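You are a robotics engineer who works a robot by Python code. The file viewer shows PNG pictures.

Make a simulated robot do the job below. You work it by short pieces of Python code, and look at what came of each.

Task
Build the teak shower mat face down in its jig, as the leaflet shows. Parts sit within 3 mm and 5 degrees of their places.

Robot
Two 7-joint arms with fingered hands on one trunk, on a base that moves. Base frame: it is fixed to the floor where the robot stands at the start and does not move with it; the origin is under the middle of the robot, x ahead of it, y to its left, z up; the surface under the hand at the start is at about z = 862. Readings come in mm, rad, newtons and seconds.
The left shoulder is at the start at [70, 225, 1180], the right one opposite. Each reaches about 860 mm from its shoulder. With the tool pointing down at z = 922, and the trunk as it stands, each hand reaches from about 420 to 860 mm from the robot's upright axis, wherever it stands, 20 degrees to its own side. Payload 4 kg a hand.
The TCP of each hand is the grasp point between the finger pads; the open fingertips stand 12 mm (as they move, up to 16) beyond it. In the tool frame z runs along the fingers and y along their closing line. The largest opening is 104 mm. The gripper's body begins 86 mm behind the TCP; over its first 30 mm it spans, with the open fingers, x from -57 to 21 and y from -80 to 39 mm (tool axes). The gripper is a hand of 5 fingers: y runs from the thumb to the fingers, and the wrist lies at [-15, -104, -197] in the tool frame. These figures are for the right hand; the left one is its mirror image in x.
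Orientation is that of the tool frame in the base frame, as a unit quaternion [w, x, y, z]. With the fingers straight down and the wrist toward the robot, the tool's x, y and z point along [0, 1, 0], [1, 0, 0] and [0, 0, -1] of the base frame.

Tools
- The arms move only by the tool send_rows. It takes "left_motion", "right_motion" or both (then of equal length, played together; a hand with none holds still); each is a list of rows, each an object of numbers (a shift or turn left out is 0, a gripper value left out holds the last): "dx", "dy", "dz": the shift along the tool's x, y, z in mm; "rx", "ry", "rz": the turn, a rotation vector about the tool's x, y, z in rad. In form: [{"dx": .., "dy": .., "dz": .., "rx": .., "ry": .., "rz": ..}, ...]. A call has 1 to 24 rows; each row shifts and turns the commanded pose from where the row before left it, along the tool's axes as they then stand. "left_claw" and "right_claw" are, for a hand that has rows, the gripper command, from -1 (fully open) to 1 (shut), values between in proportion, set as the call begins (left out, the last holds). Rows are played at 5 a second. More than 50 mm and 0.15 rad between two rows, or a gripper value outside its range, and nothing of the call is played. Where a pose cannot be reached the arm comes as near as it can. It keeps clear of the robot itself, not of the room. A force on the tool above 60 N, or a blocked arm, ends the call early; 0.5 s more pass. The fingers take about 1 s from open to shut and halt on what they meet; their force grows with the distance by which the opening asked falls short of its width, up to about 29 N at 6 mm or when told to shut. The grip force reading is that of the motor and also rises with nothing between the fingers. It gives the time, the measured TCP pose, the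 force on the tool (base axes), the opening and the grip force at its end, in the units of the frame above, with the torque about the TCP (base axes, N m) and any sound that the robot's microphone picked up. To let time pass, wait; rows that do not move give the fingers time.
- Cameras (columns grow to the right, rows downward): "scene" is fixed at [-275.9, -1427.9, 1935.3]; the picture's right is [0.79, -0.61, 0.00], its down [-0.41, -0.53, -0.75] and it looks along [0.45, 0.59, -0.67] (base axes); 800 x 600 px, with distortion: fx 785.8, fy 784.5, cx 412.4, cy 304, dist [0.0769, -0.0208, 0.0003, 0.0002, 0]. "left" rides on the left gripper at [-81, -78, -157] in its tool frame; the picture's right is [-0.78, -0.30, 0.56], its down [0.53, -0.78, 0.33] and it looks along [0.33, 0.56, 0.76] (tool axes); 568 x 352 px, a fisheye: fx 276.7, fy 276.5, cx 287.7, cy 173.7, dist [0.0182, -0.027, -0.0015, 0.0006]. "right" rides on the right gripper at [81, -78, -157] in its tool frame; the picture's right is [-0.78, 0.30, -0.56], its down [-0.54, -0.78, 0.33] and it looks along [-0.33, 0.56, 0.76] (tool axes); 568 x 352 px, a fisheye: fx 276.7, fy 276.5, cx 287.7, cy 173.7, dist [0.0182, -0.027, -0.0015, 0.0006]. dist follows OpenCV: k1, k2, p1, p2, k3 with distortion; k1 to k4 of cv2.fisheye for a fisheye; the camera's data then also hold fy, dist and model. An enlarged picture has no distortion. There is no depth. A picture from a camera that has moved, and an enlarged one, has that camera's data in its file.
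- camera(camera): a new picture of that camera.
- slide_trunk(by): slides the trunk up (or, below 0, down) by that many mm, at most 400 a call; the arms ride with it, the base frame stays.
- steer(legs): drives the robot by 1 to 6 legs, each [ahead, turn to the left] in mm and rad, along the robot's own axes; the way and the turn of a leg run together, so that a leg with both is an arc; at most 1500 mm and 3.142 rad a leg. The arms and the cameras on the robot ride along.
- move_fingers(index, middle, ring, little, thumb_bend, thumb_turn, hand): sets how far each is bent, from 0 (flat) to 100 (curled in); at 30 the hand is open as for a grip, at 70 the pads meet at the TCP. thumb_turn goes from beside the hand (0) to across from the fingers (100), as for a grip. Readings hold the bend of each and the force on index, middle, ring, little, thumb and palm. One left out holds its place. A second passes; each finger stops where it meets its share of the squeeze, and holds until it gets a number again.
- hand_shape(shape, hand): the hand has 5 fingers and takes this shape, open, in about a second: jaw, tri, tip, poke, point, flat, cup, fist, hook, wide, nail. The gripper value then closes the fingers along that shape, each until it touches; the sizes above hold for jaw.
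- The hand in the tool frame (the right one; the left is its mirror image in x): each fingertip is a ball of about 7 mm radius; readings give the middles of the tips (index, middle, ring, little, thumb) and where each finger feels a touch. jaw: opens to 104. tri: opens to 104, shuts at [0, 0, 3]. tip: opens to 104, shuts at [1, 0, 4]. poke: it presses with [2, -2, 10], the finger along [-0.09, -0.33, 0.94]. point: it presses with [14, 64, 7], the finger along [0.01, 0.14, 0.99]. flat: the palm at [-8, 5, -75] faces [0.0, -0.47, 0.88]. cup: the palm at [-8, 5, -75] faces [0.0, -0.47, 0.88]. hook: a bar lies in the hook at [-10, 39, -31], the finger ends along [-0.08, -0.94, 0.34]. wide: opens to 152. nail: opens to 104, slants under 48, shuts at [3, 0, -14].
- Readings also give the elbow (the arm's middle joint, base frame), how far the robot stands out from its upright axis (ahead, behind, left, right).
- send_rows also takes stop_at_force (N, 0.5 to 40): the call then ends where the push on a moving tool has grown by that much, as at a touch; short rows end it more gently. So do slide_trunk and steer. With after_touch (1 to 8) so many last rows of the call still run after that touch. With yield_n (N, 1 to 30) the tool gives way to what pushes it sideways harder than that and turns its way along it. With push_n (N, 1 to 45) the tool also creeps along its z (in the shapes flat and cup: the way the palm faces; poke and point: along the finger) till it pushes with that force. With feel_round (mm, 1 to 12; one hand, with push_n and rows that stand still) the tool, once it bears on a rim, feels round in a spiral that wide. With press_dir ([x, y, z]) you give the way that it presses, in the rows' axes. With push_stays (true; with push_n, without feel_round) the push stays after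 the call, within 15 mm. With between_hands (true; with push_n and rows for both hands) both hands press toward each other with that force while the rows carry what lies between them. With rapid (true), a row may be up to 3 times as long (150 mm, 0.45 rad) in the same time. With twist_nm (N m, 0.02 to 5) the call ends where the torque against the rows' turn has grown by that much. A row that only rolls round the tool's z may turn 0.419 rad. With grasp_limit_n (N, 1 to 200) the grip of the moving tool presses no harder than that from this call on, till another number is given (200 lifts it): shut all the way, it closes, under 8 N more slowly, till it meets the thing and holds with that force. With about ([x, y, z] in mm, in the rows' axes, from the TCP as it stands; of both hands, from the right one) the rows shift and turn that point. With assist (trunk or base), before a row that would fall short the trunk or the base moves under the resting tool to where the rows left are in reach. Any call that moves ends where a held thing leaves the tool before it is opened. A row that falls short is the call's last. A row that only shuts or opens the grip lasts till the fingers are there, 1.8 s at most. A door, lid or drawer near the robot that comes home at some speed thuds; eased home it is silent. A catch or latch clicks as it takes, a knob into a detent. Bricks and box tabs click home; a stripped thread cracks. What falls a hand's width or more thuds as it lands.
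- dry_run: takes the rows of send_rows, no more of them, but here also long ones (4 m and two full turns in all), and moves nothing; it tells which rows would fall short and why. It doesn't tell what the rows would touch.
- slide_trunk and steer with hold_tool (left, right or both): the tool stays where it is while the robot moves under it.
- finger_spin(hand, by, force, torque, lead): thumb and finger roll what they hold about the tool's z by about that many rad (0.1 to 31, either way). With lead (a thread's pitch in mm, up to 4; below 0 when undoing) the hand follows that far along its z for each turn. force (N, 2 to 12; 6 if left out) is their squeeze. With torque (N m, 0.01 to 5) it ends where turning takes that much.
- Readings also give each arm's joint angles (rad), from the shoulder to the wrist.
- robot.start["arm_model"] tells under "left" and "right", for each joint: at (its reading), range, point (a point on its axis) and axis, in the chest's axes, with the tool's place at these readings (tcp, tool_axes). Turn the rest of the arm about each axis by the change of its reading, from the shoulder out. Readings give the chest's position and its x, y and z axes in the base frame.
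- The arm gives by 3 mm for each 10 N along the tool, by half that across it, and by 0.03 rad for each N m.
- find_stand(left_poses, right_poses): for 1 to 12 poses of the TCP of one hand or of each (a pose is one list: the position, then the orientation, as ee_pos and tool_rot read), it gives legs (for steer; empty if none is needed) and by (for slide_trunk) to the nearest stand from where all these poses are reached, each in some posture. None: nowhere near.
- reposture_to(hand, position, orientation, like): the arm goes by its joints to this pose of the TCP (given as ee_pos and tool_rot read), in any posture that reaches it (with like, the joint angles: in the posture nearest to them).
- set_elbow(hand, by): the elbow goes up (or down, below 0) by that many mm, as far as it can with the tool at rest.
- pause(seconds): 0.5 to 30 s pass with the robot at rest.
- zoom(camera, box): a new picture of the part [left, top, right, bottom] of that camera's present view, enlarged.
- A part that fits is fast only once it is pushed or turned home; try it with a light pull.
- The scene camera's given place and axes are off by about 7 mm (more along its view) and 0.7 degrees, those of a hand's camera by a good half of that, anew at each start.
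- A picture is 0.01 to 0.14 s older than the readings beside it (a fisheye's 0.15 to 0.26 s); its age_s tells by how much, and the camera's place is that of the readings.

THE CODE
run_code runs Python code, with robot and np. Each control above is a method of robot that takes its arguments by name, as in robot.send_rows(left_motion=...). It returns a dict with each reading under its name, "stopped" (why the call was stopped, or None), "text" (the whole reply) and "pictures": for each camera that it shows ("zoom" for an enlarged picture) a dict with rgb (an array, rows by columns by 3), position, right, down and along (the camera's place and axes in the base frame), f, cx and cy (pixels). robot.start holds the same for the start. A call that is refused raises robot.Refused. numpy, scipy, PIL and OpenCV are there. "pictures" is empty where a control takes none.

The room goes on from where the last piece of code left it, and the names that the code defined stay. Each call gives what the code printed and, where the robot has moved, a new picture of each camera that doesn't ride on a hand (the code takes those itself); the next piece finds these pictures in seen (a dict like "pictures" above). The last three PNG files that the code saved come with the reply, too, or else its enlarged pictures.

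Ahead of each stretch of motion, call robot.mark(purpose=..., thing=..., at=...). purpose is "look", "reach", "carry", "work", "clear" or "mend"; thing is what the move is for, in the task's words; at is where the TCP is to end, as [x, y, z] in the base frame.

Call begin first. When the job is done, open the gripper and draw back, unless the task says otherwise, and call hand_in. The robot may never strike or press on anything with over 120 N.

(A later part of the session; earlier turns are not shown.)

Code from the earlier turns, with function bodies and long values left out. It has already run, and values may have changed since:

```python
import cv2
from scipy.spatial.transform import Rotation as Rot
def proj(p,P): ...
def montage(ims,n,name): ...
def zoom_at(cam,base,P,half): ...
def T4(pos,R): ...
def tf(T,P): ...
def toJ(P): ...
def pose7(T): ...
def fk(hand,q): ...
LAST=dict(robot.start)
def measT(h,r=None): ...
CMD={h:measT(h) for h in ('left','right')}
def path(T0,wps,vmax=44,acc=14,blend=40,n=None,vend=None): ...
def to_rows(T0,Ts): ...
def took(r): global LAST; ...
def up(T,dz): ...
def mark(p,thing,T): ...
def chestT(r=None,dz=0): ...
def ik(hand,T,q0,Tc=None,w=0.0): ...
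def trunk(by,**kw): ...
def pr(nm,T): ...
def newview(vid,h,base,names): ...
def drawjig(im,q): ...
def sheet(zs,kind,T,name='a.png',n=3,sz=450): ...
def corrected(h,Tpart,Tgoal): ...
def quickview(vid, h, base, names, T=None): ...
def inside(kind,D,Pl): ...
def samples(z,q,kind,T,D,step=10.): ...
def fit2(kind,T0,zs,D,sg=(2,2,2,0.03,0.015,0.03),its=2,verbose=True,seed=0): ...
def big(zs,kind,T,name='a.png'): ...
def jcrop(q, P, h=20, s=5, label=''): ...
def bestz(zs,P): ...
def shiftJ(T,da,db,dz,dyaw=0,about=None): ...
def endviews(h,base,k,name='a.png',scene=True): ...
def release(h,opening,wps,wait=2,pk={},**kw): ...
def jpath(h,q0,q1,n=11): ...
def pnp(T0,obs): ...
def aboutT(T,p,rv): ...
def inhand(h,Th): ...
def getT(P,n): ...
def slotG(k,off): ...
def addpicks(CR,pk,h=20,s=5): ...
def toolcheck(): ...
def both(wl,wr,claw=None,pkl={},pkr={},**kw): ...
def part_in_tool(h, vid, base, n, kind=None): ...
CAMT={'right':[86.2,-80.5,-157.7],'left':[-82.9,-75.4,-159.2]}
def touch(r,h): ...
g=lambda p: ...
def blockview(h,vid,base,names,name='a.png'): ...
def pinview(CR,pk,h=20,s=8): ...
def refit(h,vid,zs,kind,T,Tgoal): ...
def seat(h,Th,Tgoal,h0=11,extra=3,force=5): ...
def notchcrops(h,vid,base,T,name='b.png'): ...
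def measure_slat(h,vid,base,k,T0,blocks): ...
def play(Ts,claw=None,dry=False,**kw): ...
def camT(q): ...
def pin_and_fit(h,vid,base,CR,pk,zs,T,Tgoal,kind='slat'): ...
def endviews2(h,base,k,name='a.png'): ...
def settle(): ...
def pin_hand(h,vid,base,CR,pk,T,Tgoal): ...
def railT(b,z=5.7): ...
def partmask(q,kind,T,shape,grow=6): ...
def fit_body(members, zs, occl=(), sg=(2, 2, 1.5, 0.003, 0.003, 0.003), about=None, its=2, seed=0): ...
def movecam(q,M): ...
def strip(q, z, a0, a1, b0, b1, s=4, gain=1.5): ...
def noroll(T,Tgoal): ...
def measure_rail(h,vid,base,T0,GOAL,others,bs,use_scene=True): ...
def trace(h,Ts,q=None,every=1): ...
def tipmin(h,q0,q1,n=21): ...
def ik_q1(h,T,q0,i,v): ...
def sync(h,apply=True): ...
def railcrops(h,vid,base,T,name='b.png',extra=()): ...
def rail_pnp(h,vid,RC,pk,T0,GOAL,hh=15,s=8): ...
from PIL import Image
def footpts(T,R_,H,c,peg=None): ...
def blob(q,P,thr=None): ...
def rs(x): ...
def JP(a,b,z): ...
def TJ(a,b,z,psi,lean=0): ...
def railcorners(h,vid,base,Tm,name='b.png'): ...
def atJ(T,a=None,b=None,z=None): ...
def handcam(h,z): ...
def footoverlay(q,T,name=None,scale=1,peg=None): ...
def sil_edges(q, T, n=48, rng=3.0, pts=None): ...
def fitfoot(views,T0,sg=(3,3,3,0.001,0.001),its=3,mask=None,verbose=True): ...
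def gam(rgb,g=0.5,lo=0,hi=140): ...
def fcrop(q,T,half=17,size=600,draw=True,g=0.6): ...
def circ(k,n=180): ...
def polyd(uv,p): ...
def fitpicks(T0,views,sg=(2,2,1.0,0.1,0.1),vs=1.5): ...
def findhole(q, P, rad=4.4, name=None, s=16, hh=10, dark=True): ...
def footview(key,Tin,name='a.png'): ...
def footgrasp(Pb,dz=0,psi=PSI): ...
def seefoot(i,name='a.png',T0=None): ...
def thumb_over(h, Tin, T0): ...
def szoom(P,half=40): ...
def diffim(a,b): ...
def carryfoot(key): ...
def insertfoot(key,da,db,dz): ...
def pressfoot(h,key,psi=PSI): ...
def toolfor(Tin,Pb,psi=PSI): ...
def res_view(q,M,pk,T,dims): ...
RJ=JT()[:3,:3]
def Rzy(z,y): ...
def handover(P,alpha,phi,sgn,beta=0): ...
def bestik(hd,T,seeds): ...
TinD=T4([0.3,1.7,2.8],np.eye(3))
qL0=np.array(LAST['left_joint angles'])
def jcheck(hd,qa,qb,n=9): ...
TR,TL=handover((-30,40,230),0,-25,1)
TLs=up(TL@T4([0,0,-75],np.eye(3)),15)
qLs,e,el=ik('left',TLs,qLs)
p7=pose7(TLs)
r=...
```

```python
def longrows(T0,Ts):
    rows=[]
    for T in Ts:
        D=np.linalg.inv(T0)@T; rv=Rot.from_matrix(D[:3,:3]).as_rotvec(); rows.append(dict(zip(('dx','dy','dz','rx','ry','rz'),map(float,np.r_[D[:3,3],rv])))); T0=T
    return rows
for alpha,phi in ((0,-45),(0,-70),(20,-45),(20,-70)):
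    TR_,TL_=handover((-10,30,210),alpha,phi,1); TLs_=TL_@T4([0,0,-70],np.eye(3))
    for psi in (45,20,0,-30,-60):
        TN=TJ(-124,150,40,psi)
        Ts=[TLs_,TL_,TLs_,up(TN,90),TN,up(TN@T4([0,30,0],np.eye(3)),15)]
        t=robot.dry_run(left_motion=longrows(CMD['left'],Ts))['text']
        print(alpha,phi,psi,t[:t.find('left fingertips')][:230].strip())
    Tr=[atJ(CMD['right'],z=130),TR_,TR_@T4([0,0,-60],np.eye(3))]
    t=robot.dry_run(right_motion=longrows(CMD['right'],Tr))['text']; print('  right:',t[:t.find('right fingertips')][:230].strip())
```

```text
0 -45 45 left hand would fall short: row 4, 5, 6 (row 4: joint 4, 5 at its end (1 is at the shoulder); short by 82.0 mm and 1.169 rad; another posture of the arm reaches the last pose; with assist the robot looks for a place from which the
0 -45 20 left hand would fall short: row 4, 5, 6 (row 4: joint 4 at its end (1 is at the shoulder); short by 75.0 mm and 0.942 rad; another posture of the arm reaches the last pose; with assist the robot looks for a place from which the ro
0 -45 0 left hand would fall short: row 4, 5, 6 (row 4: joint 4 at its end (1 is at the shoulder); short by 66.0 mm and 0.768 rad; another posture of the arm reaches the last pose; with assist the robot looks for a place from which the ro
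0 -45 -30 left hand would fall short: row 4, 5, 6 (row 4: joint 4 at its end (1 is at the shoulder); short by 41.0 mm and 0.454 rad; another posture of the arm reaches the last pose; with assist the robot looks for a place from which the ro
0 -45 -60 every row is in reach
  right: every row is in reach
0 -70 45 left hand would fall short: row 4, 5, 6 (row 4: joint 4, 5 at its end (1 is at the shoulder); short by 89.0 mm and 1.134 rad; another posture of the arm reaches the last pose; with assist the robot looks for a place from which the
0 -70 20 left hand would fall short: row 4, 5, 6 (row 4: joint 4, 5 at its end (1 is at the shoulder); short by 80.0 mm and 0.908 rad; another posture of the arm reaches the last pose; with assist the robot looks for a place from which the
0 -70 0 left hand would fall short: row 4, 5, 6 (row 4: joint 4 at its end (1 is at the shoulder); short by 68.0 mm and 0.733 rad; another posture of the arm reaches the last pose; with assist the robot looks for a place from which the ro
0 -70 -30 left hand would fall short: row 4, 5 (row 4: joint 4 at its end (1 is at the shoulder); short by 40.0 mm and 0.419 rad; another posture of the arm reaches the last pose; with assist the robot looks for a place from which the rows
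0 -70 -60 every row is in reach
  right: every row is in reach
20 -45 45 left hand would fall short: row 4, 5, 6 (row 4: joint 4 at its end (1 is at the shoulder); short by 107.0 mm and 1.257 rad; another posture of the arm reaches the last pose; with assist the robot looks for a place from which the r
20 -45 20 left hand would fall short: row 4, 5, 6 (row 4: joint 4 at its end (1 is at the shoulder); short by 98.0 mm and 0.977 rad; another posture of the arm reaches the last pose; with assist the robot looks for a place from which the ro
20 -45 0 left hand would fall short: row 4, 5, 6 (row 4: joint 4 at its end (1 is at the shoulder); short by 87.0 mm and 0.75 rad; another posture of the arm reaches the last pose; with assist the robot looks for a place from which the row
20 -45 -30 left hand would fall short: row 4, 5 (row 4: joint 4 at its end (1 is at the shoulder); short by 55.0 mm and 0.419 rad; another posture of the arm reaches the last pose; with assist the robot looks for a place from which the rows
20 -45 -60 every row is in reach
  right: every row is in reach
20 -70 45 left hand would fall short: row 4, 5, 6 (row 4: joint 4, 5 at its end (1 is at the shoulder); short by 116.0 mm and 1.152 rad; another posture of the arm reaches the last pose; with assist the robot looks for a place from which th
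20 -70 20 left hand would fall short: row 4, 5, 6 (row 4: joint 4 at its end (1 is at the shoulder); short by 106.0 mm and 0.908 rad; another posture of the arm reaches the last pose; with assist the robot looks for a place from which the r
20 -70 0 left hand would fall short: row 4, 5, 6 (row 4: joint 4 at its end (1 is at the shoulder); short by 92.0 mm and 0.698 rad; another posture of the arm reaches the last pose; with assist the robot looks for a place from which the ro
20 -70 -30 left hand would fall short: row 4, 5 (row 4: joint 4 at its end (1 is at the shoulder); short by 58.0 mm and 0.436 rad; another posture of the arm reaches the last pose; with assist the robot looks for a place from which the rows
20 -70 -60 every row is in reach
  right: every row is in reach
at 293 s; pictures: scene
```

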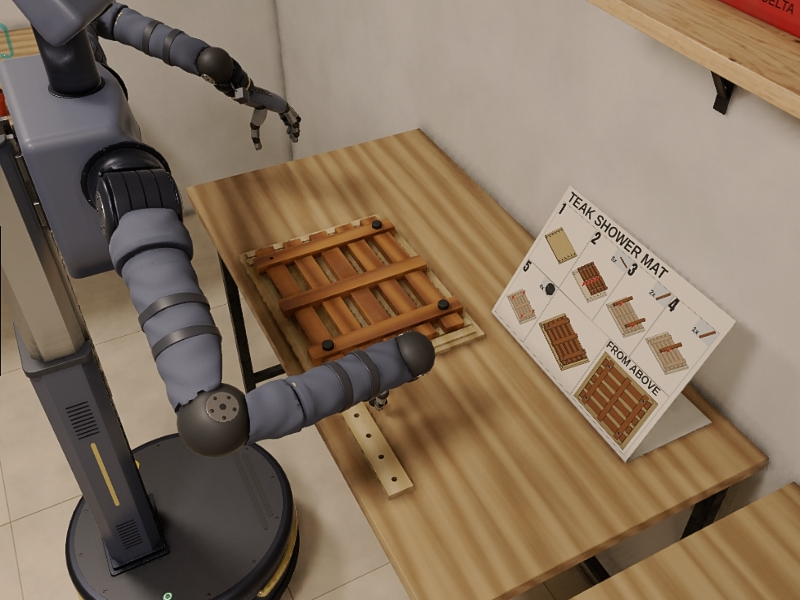

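```python
def family(hd,T,q0,vals):
    q=np.array(q0,float)
    for v in vals:
        q,e,el=ik_q1(hd,T,q,1,v); print('   ',np.round(q,2),round(e,1),np.round(toJ(el)))
for alpha,phi in ((0,-45),(20,-45),(20,-70)):
    TR_,TL_=handover((-10,30,210),alpha,phi,1); print(alpha,phi)
    family('left',TL_,[1.5,1.0,-1.9,1.7,-2.0,-0.7,-1.8],(1.1,1.0,0.9,0.8))
    family('left',TL_,[1.9,0.8,-2.3,1.7,-1.5,-0.7,-1.8],(0.8,0.6))
    print(' R'); Tr=path(CMD['right'],[atJ(CMD['right'],z=130),TR_],vmax=44,blend=70); trace('right',Tr,every=30); print(len(Tr))
for psi in (-60,-75,-90):
    print(psi); family('left',TJ(-124,150,40,psi),[1.5,1.0,-1.9,2.3,-2.0,0.9,-2.4],(1.0,0.9,0.8))
```

```text
0 -45
    [ 0.81  0.74 -1.57  1.84 -2.08 -0.76 -2.45] 12.2 [-191.  512.  243.]
    [ 0.81  0.73 -1.57  1.83 -2.08 -0.76 -2.44] 9.2 [-190.  509.  242.]
    [ 0.81  0.72 -1.57  1.82 -2.09 -0.77 -2.44] 6.1 [-189.  506.  240.]
    [ 0.81  0.71 -1.57  1.8  -2.09 -0.77 -2.44] 3.1 [-187.  503.  238.]
    [ 0.81  0.71 -1.57  1.8  -2.09 -0.77 -2.44] 3.1 [-187.  503.  238.]
    [ 0.38  0.6  -1.    1.79 -2.75 -0.52 -1.97] 0.0 [-263.  476.  163.]
 R
[-0.18  1.16 -0.05  1.76  1.78 -1.34 -1.52] 0.0 [-391. -447.  288.]
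[ 0.26  0.84 -0.54  2.2   1.24 -0.74  1.87] 0.0 [-311. -385.  206.]
25
20 -45
    [ 0.95  0.84 -1.57  2.02 -1.8  -0.37 -2.75] 8.4 [-186.  536.  284.]
    [ 0.95  0.83 -1.57  2.01 -1.8  -0.37 -2.76] 5.4 [-185.  534.  283.]
    [ 0.95  0.82 -1.57  2.   -1.8  -0.37 -2.76] 2.5 [-183.  532.  281.]
    [ 1.14  0.8  -1.81  2.   -1.67 -0.52 -2.81] 0.0 [-157.  526.  315.]
    [ 1.14  0.8  -1.81  2.   -1.67 -0.52 -2.81] 0.0 [-157.  526.  315.]
    [ 1.59  0.6  -2.38  2.   -1.43 -0.93 -2.8 ] 0.0 [-97. 477. 410.]
 R
[-0.18  1.16 -0.05  1.76  1.78 -1.34 -1.52] 0.0 [-391. -447.  288.]
[ 0.25  0.9  -0.73  2.05  2.03 -0.34  1.18] 0.0 [-319. -397.  217.]
26
20 -70
    [ 1.28  0.83 -1.93  2.13 -1.03 -0.53 -2.98] 14.9 [-153.  535.  346.]
    [ 1.32  0.81 -1.98  2.13 -1.01 -0.56 -2.98] 11.0 [-146.  529.  353.]
    [ 1.36  0.79 -2.03  2.14 -0.99 -0.6  -2.98] 6.9 [-138.  524.  361.]
    [ 1.41  0.76 -2.08  2.14 -0.96 -0.64 -2.98] 2.6 [-131.  517.  370.]
    [ 1.41  0.76 -2.08  2.14 -0.96 -0.64 -2.98] 2.6 [-131.  517.  370.]
    [ 1.66  0.6  -2.39  2.15 -0.98 -0.87 -2.78] 0.0 [-97. 477. 431.]
 R
[-0.18  1.16 -0.05  1.76  1.78 -1.34 -1.52] 0.0 [-391. -447.  288.]
[ 0.35  0.88 -0.69  2.    1.95 -0.68  1.68] 0.0 [-297. -393.  220.]
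28
-60
    [ 0.87  0.93 -1.57  2.34 -2.59  0.88 -2.6 ] 3.3 [-213.  555.  282.]
    [ 1.05  0.9  -1.77  2.33 -2.63  0.84 -2.46] 0.0 [-187.  550.  307.]
    [ 1.41  0.8  -2.17  2.33 -2.78  0.72 -2.11] 0.0 [-140.  528.  370.]
-75
    [ 0.98  0.93 -1.64  2.27 -2.29  0.76 -2.98] 2.9 [-200.  556.  301.]
    [ 1.15  0.9  -1.82  2.27 -2.33  0.69 -2.87] 0.0 [-178.  550.  326.]
    [ 1.47  0.8  -2.19  2.27 -2.5   0.52 -2.54] 0.0 [-138.  528.  385.]
-90
    [ 1.53  0.78 -2.24  2.23 -2.21  0.41 -2.98] 13.7 [-133.  525.  398.]
    [ 1.56  0.76 -2.27  2.22 -2.19  0.38 -2.98] 9.6 [-127.  519.  405.]
    [ 1.6   0.73 -2.31  2.2  -2.16  0.35 -2.98] 5.3 [-121.  511.  414.]
at 293 s; pictures: none, as the robot has not moved
```

```python
TR,TL=handover((-10,30,210),0,-45,1); TLs=TL@T4([0,0,-70],np.eye(3))
Tr=path(CMD['right'],[atJ(CMD['right'],z=110),TR],vmax=48,acc=18,blend=70); print(len(Tr))
Tl=path(CMD['left'],[TLs],n=len(Tr))
rows=to_rows(CMD['right'],Tr); print(max(np.linalg.norm([r_['rx'],r_['ry'],r_['rz']]) for r_ in rows),max(np.linalg.norm([r_['dx'],r_['dy'],r_['dz']]) for r_ in rows))
for T in Tr[::3]: print(np.round(toJ(T[:3,3])),np.round(toJ(tf(T,CAMT['right']))),np.round(toJ(tf(T,[-15,-104,-197]))))
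play({'left':Tl,'right':Tr},dry=True)
```

```text
23
0.13934660419256725 35.768014663942424
[-103. -306.   38.] [-189. -386.  195.] [ -88. -410.  235.]
[ -98. -289.  115.] [-177. -368.  277.] [ -75. -402.  306.]
[ -83. -236.  131.] [-137. -316.  303.] [ -46. -379.  299.]
[ -68. -183.  147.] [ -97. -272.  321.] [ -32. -355.  285.]
[ -53. -130.  163.] [ -60. -234.  331.] [ -34. -324.  272.]
[-38. -77. 179.] [ -32. -200.  333.] [ -49. -284.  263.]
[-23. -24. 196.] [ -13. -166.  331.] [ -72. -231.  263.]
[-11.  21. 209.] [  -6. -136.  328.] [ -93. -177.  272.]
every row is in reach
left fingertips at the last pose, as now bent (base frame): [[417.0, -289.0, 1108.0], [429.0, -291.0, 1096.0], [441.0, -289.0, 1084.0], [456.0, -278.0, 1074.0], [363.0, -279.0, 1043.0]]
right fingertips at the last pose, as now bent (base frame): [[393.0, -361.0, 1060.0], [363.0, -420.0, 1068.0], [348.0, -424.0, 1057.0], [338.0, -428.0, 1050.0], [370.0, -358.0, 1082.0]]
at 293 s; pictures: scene
```

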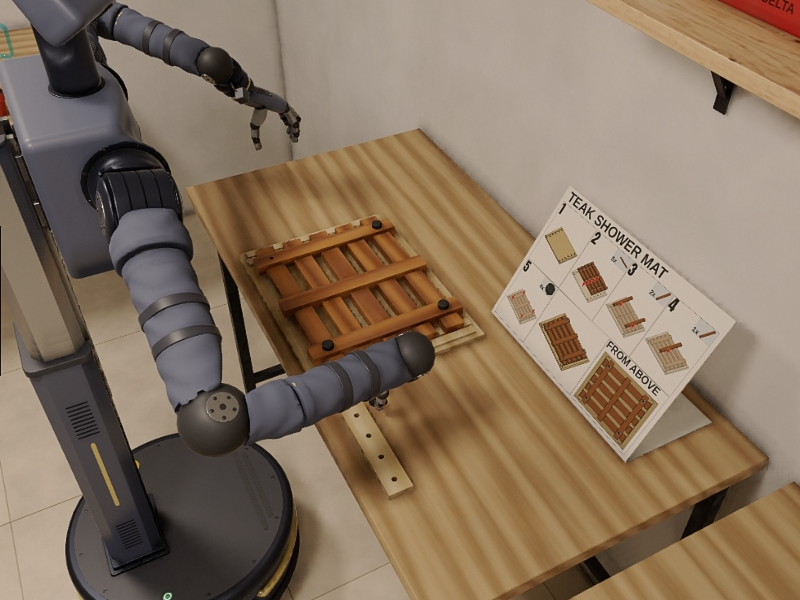

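```python
t=robot.dry_run(left_motion=longrows(CMD['left'],[Tl[5],TLs,TL]),right_motion=longrows(CMD['right'],[Tr[5],TR,TR]))['text']; print(t[:600])
assert t.startswith('every row')
mark('mend','foot',TR)
r=robot.hand_shape(shape='tri',hand='left'); took(r)
r=play({'left':Tl+[Tl[-1]],'right':Tr+[Tr[-1]]},{'left':1-44/52})
print(LAST['left_joint angles'],LAST['right_joint angles'],LAST['left_fingertips'],LAST['right_fingertips'])
bl=robot.camera(camera='left')['pictures']['left']; br=robot.camera(camera='right')['pictures']['right']
Image.fromarray(np.r_[bl['rgb'],br['rgb']]).resize((1136,1408)).save('a.png')
```

```text
every row is in reach
left fingertips at the last pose, as now bent (base frame): [[406.0, -358.0, 1108.0], [418.0, -360.0, 1096.0], [430.0, -358.0, 1085.0], [444.0, -348.0, 1075.0], [351.0, -348.0, 1043.0]]
right fingertips at the last pose, as now bent (base frame): [[393.0, -361.0, 1061.0], [363.0, -420.0, 1068.0], [349.0, -425.0, 1057.0], [338.0, -428.0, 1050.0], [370.0, -358.0, 1082.0]]
left t 300.5 pos [392.8, -281.2, 1073.1] J [-10.3 106.5 211.6] off [-0.3  0.6  1.6] [-0.003 -0.003 -0.004] F [0.4, -0.4, 0.5] M [0.01, -0.02, -0.02] open 44.1 grip 0.1 ff [0.0, 0.0, 0.0, 0.0, 0.0, 0.0]
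right t 300.5 pos [379.1, -364.4, 1073.3] J [-10.2  22.2 211.8] off [-0.5 -1.8  1.8] [ 0.002  0.    -0.001] F [0.3, -0.5, -0.4] M [-0.01, -0.02, 0.0] open 16.5 grip 5.9 ff [5.8, 0.1, 0.0, 0.0, 5.6, 0.0]
  >> ["left joints allow a turn about the tool's z of: [1.396, -6.283]", "right joints allow a turn about the tool's z of: [2.443, -6.283]"]
[0.459, 0.824, -1.11, 1.819, -2.583, -0.695, -2.0] [0.314, 0.899, -0.625, 2.201, 1.241, -0.672, 1.906] [[-7.7, 28.0, 4.1], [8.6, 28.1, 3.5], [24.4, -7.6, -55.1], [36.5, -8.1, -61.8], [-0.2, -30.6, 3.1]] [[-0.2, 17.7, 4.4], [-8.5, -2.1, -59.5], [-25.2, -3.6, -66.4], [-36.9, -6.0, -71.4], [-0.3, -14.7, 2.7]]
at 301 s; pictures: scene, a.png
```

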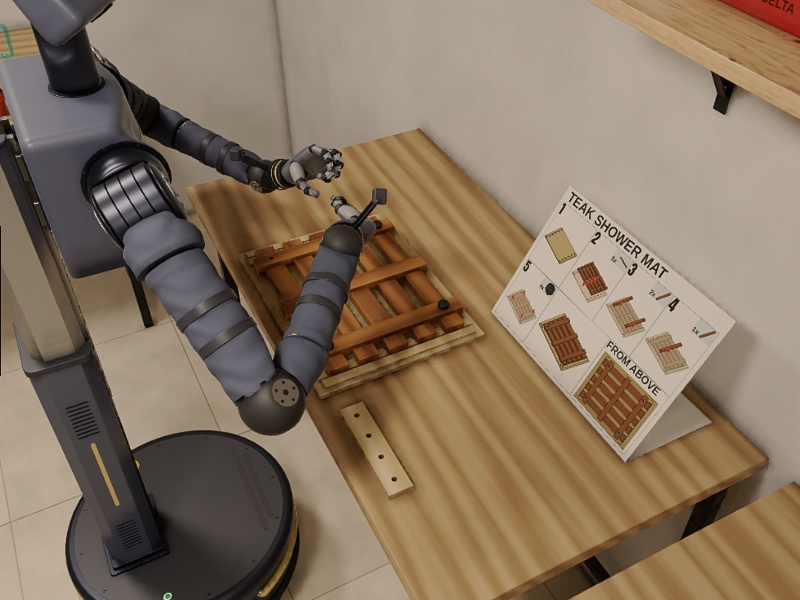

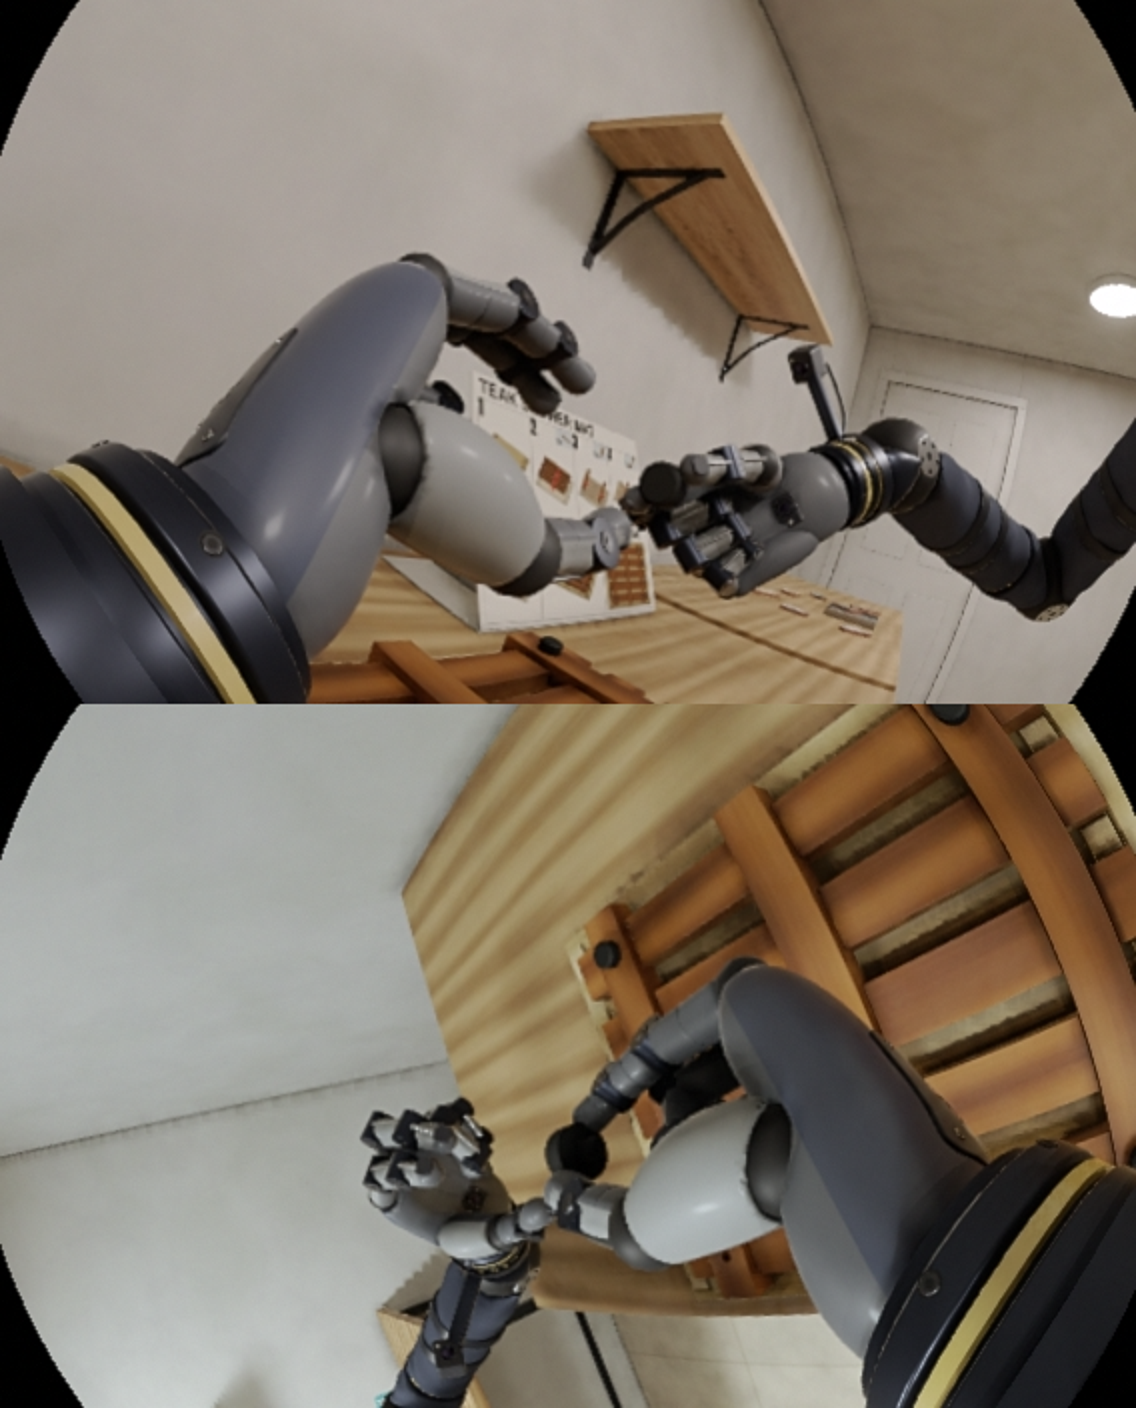

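```python
def handviews(Tf0,half=18):
    out=[]
    for hd in ('right','left'):
        b=robot.camera(camera=hd)['pictures'][hd]; q0=handcam(hd,b); out.append(handcam(hd,zoom_at(hd,q0,tf(Tf0,[0,0,5]),40 if hd=='right' else 34)))
    out.append(szoom(Tf0[:3,3],40))
    cr=[fcrop(q,Tf0,half) for q in out]; montage([c[0] for c in cr],2,'a.png'); return out,[c[1] for c in cr]
def tipsoverlay(name='b.png',half=70):
    ims=[]; c=(measT('left')[:3,3]+measT('right')[:3,3])/2
    for cam in ('right','left','scene'):
        if cam=='scene': q=szoom(c,40)
        else: q=handcam(cam,zoom_at(cam,handcam(cam,robot.camera(camera=cam)['pictures'][cam]),c,half))
        im=gam(q['rgb'],0.7,0,220)
        for hd,col,idx in (('left',(0,255,0),(0,1,4)),('right',(255,0,0),(0,4))):
            for i in idx:
                P=tf(measT(hd),LAST[hd+'_fingertips'][i]); u,v=proj(q,P); cv2.circle(im,(int(u),int(v)),int(7*q['f']/np.linalg.norm(P-q['position'])),col,1)
        ims.append(cv2.resize(im,(568,568)) if cam!='scene' else im[16:584,116:684])
    montage(ims,3,name)
Tf0=measT('right')@TinD
QV,MV=handviews(Tf0); tipsoverlay()
print(np.linalg.inv(measT('left'))@Tf0)
```

```text
[[ 0.004  1.    -0.005  2.041]
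 [ 1.    -0.004  0.001  0.652]
 [ 0.001 -0.005 -1.    81.512]
 [ 0.     0.     0.     1.   ]]
at 301 s; pictures: a.png, b.png
```

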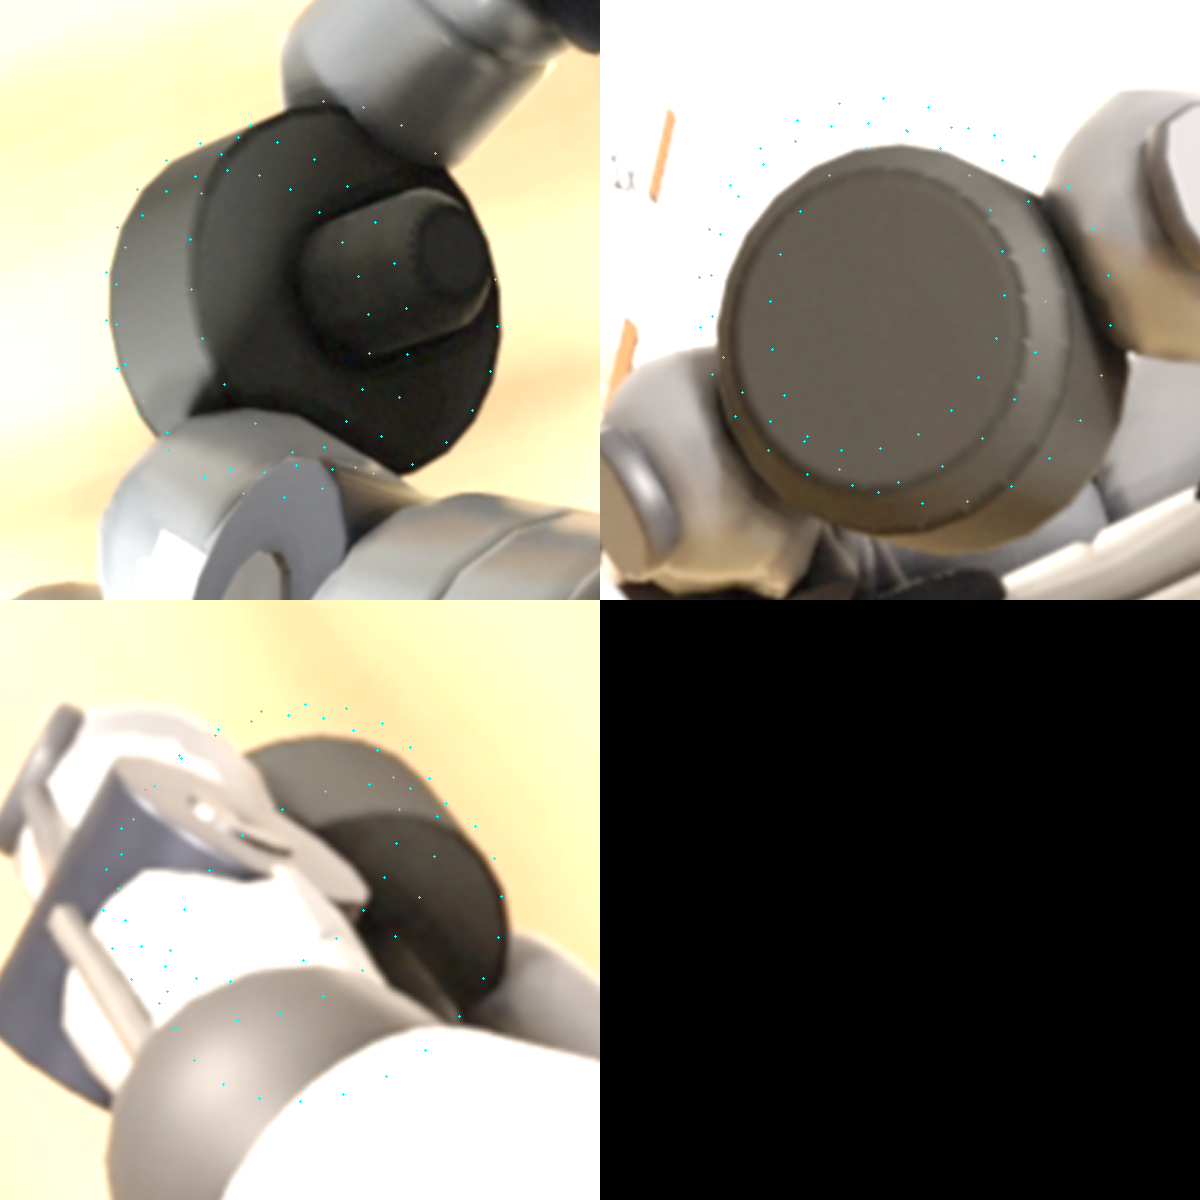

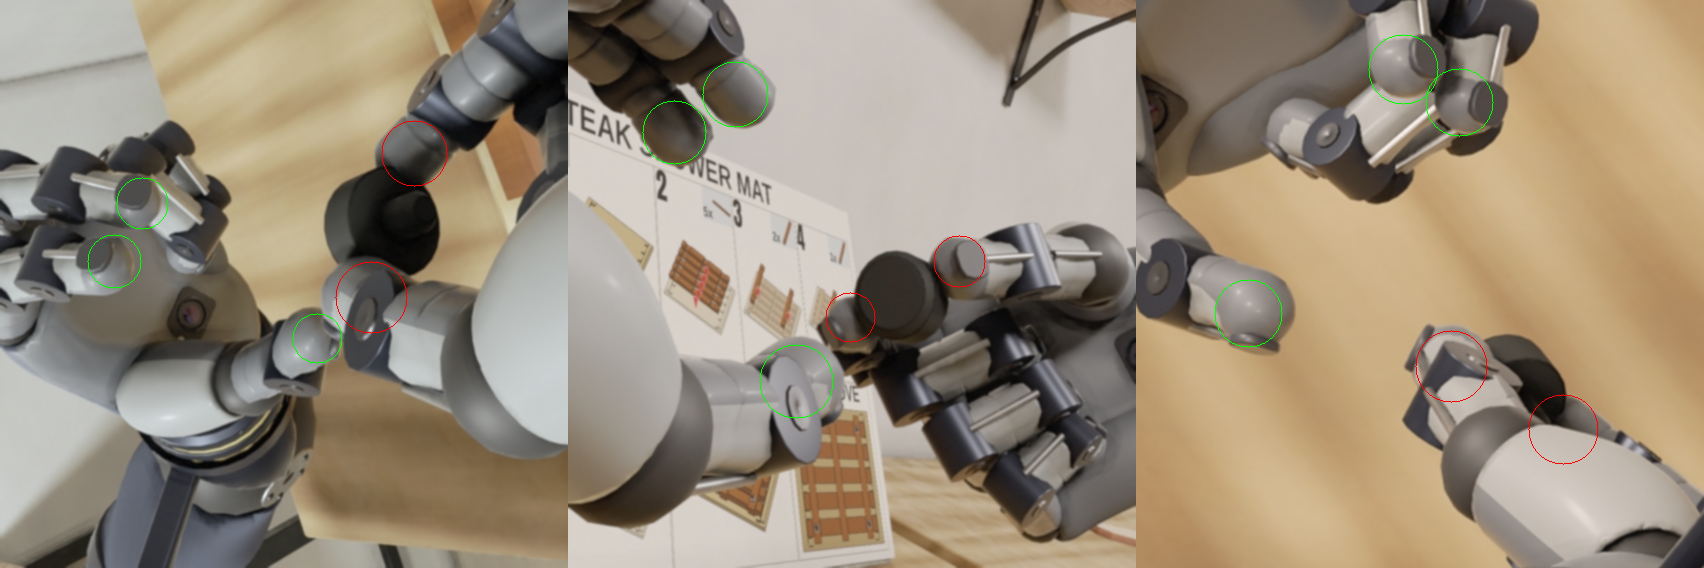

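```python
def fitleft(Tf0,q,zsg=1.0):
    RL=measT('left')[:3,:3]
    sg=np.array([3,3,zsg,0.03,0.03]); 
    x=np.zeros(5); mk=lambda x:T4(Tf0[:3,3]+RL@x[:3],Tf0[:3,:3]@Rot.from_rotvec([x[3],x[4],0]).as_matrix())
    return mk,sg
pkl={2:[(139,320),(150,255),(200,192),(270,167),(350,190),(405,255),(425,325),(410,400),(360,465),(270,491),(195,465),(150,395)],1:[(440,245),(470,330),(455,410),(400,490),(320,527)],0:[(527,380),(500,465),(440,525),(370,552)],'s':[(120,340),(135,260),(180,190),(240,153),(300,145),(370,163),(430,195)]}
Tf1,x=fitpicks(Tf0,[(QV[1],MV[1],pkl)],sg=(3,3,1.0,0.05,0.05))
Tl_=np.linalg.inv(measT('left'))@Tf1; print(Tl_)
pin=Tl_[:3,3]
G=CMD['left']@T4(pin-[0.3,0,12.5+22],np.eye(3))
mark('mend','foot',G@T4([0,0,22],np.eye(3)))
r=play({'left':path(CMD['left'],[G],n=6)+[G]*2})
Tf0=measT('right')@TinD; print(np.linalg.inv(measT('left'))@Tf0)
QV,MV=handviews(Tf0); tipsoverlay(half=55)
```

```text
x [-2.083  0.991 -2.609  0.014  0.01 ] sd [0.32  0.354 0.893 0.016 0.012] rms 0.20
[[ 0.004  1.    -0.019  3.035]
 [ 1.    -0.004  0.011 -1.437]
 [ 0.011 -0.019 -1.    84.115]
 [ 0.     0.     0.     1.   ]]
left t 302.2 pos [387.2, -329.5, 1071.0] J [ -7.9  57.9 209.5] off [1.4 1.3 2.5] [-0.003 -0.003 -0.004] F [0.0, -0.3, 1.0] M [-0.02, -0.02, -0.02] open 44.1 grip 0.1 ff [0.1, 0.0, 0.0, 0.0, 0.0, 0.0]
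  >> ["left joints allow a turn about the tool's z of: [1.396, -6.283]"]
[[ 0.004  1.    -0.005 -1.465]
 [ 1.    -0.004  0.001  0.429]
 [ 0.001 -0.005 -1.    32.766]
 [ 0.     0.     0.     1.   ]]
at 302 s; pictures: scene, a.png, b.png
```

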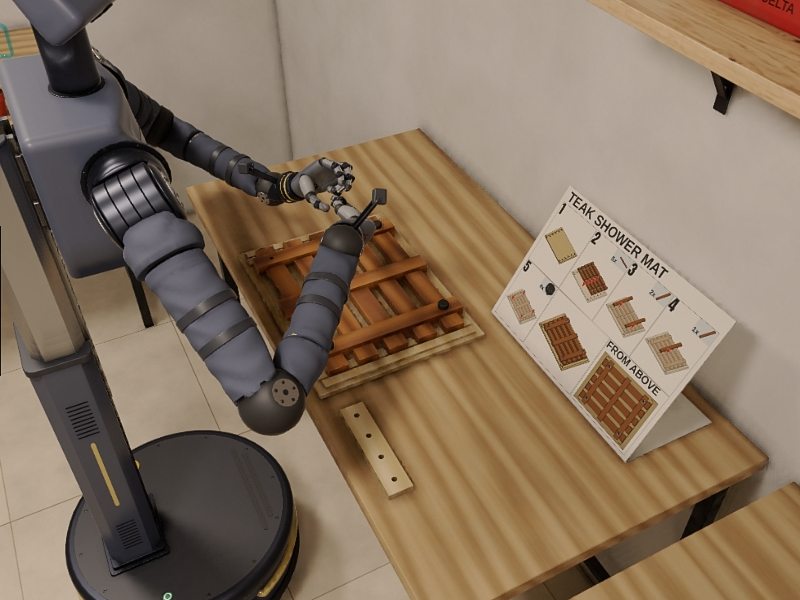

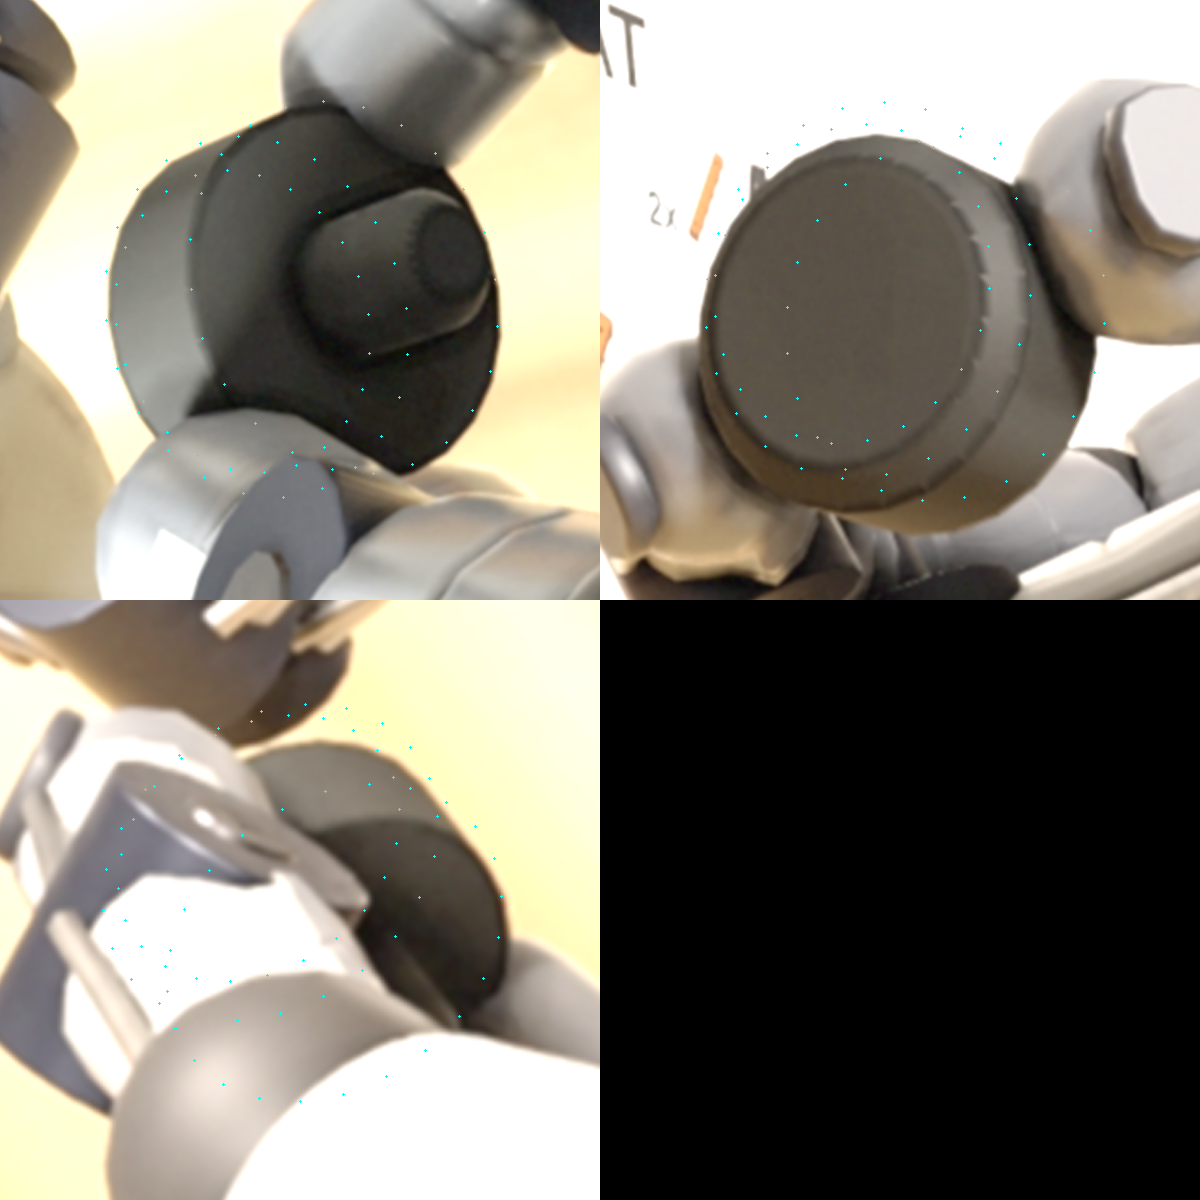

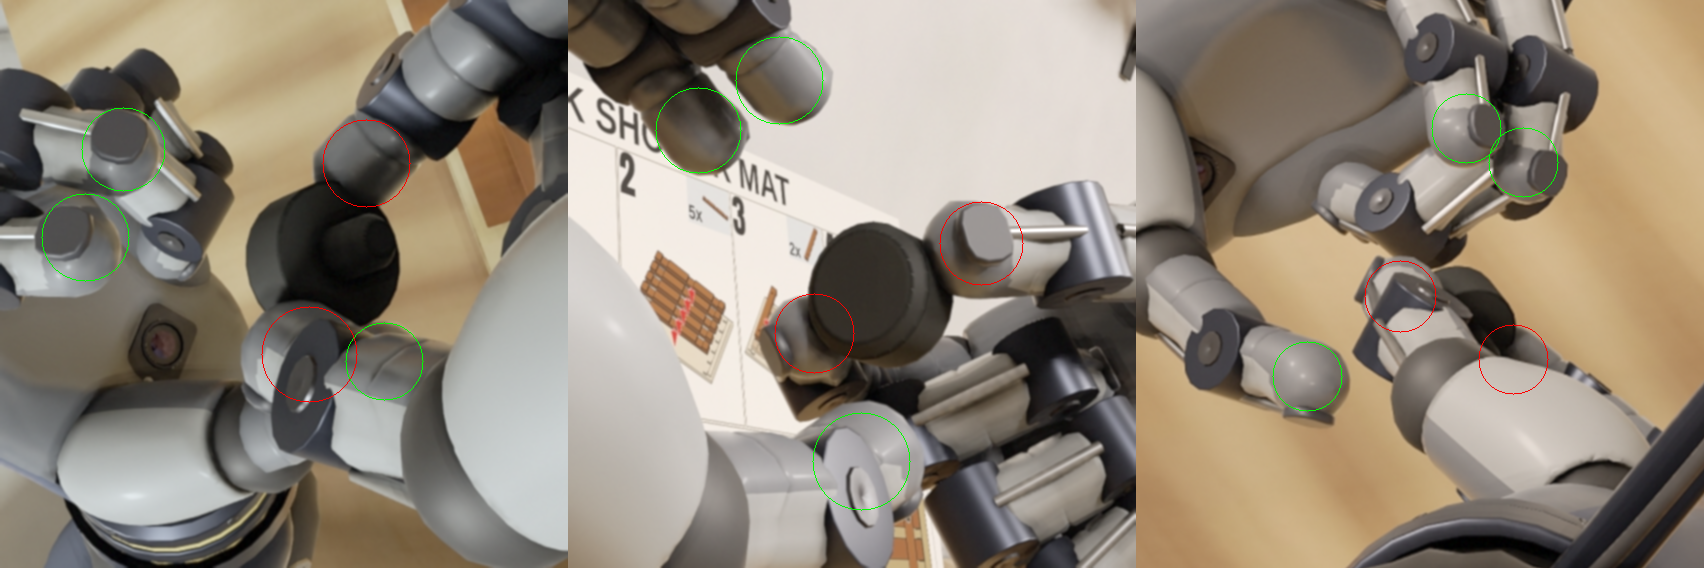

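```python
pkl={2:[(116,320),(130,255),(180,190),(262,157),(335,180),(378,240),(386,310),(365,385),(310,445),(240,468),(170,450),(128,395)],1:[(400,220),(428,300),(420,380),(375,455),(310,500),(250,512)],0:[(495,360),(470,440),(410,510),(335,535)],'s':[(101,340),(115,260),(165,185),(225,143),(280,135),(340,149),(405,180)]}
pkr={0:[(190,280),(194,220),(215,165),(255,125),(320,103),(195,330),(213,368),(470,190),(497,280),(495,360),(460,435),(412,472)],'s':[(108,300),(115,240),(140,190),(175,158),(215,140),(115,360),(140,415)]}
Tf1,x=fitpicks(Tf0,[(QV[1],MV[1],pkl),(QV[0],MV[0],pkr)],sg=(3,3,3,0.05,0.05),vs=1.0)
Tl_=np.linalg.inv(measT('left'))@Tf1; print(Tl_)
T2=Tf1.copy(); T2[:3,3]+=x[5:8]; print('in right',(np.linalg.inv(measT('right'))@T2)[:3,3])
Tf2,x=fitpicks(Tf0,[(QV[1],MV[1],pkl)],sg=(3,3,3,0.05,0.05)); print((np.linalg.inv(measT('left'))@Tf2)[:3,3])
```

```text
x [-1.028  1.494 -1.41   0.003 -0.003 -0.444  0.6    2.393] sd [0.311 0.329 0.666 0.011 0.008] rms 0.17
[[ 0.004  1.    -0.008  0.031]
 [ 1.    -0.004 -0.002 -0.605]
 [-0.002 -0.008 -1.    34.168]
 [ 0.     0.     0.     1.   ]]
in right [0.584 1.122 1.913]
x [-0.931  1.847 -1.855  0.021  0.012] sd [0.405 0.399 0.827 0.013 0.014] rms 0.18
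[ 0.387 -0.51  34.612]
at 302 s; pictures: none, as the robot has not moved
```

```python
G=CMD['left']@T4([-0.6,0,21.5],np.eye(3))
r=play({'left':path(CMD['left'],[G],n=5)+[G]*2},{'left':1-38/52},stop_at_force=2.5)
print(LAST['left_fingertips'],LAST['right_fingertips'],LAST['right_finger forces'])
TinD=T4([0.6,1.1,2.0],np.eye(3))
Tf0=measT('right')@TinD; print(np.linalg.inv(measT('left'))@Tf0)
QV,MV=handviews(Tf0,26); tipsoverlay(half=45)
```

```text
left t 303.9 pos [382.6, -351.2, 1070.0] J [ -8.9  35.8 208.5] off [0.8 0.8 1. ] [-0.003 -0.003 -0.004] F [-1.6, 0.0, 0.0] M [0.02, 0.01, 0.0] open 35.9 grip 0.1 ff [0.1, 0.0, 0.0, 0.0, 0.0, 0.0]
  >> ["left joints allow a turn about the tool's z of: [1.396, -6.283]"]
[[-8.6, 26.4, 4.0], [8.8, 26.2, 4.2], [24.4, -7.6, -55.1], [36.0, -8.1, -62.3], [0.9, -26.9, 3.4]] [[-0.2, 17.7, 4.4], [-8.5, -2.1, -59.5], [-25.2, -3.6, -66.4], [-36.9, -6.0, -71.4], [-0.3, -14.7, 2.7]] [5.9, 0.1, 0.0, 0.0, 5.6, 0.1]
[[ 0.004  1.    -0.005 -2.094]
 [ 1.    -0.004  0.001  2.039]
 [ 0.001 -0.005 -1.    11.505]
 [ 0.     0.     0.     1.   ]]
at 304 s; pictures: scene, a.png, b.png
```

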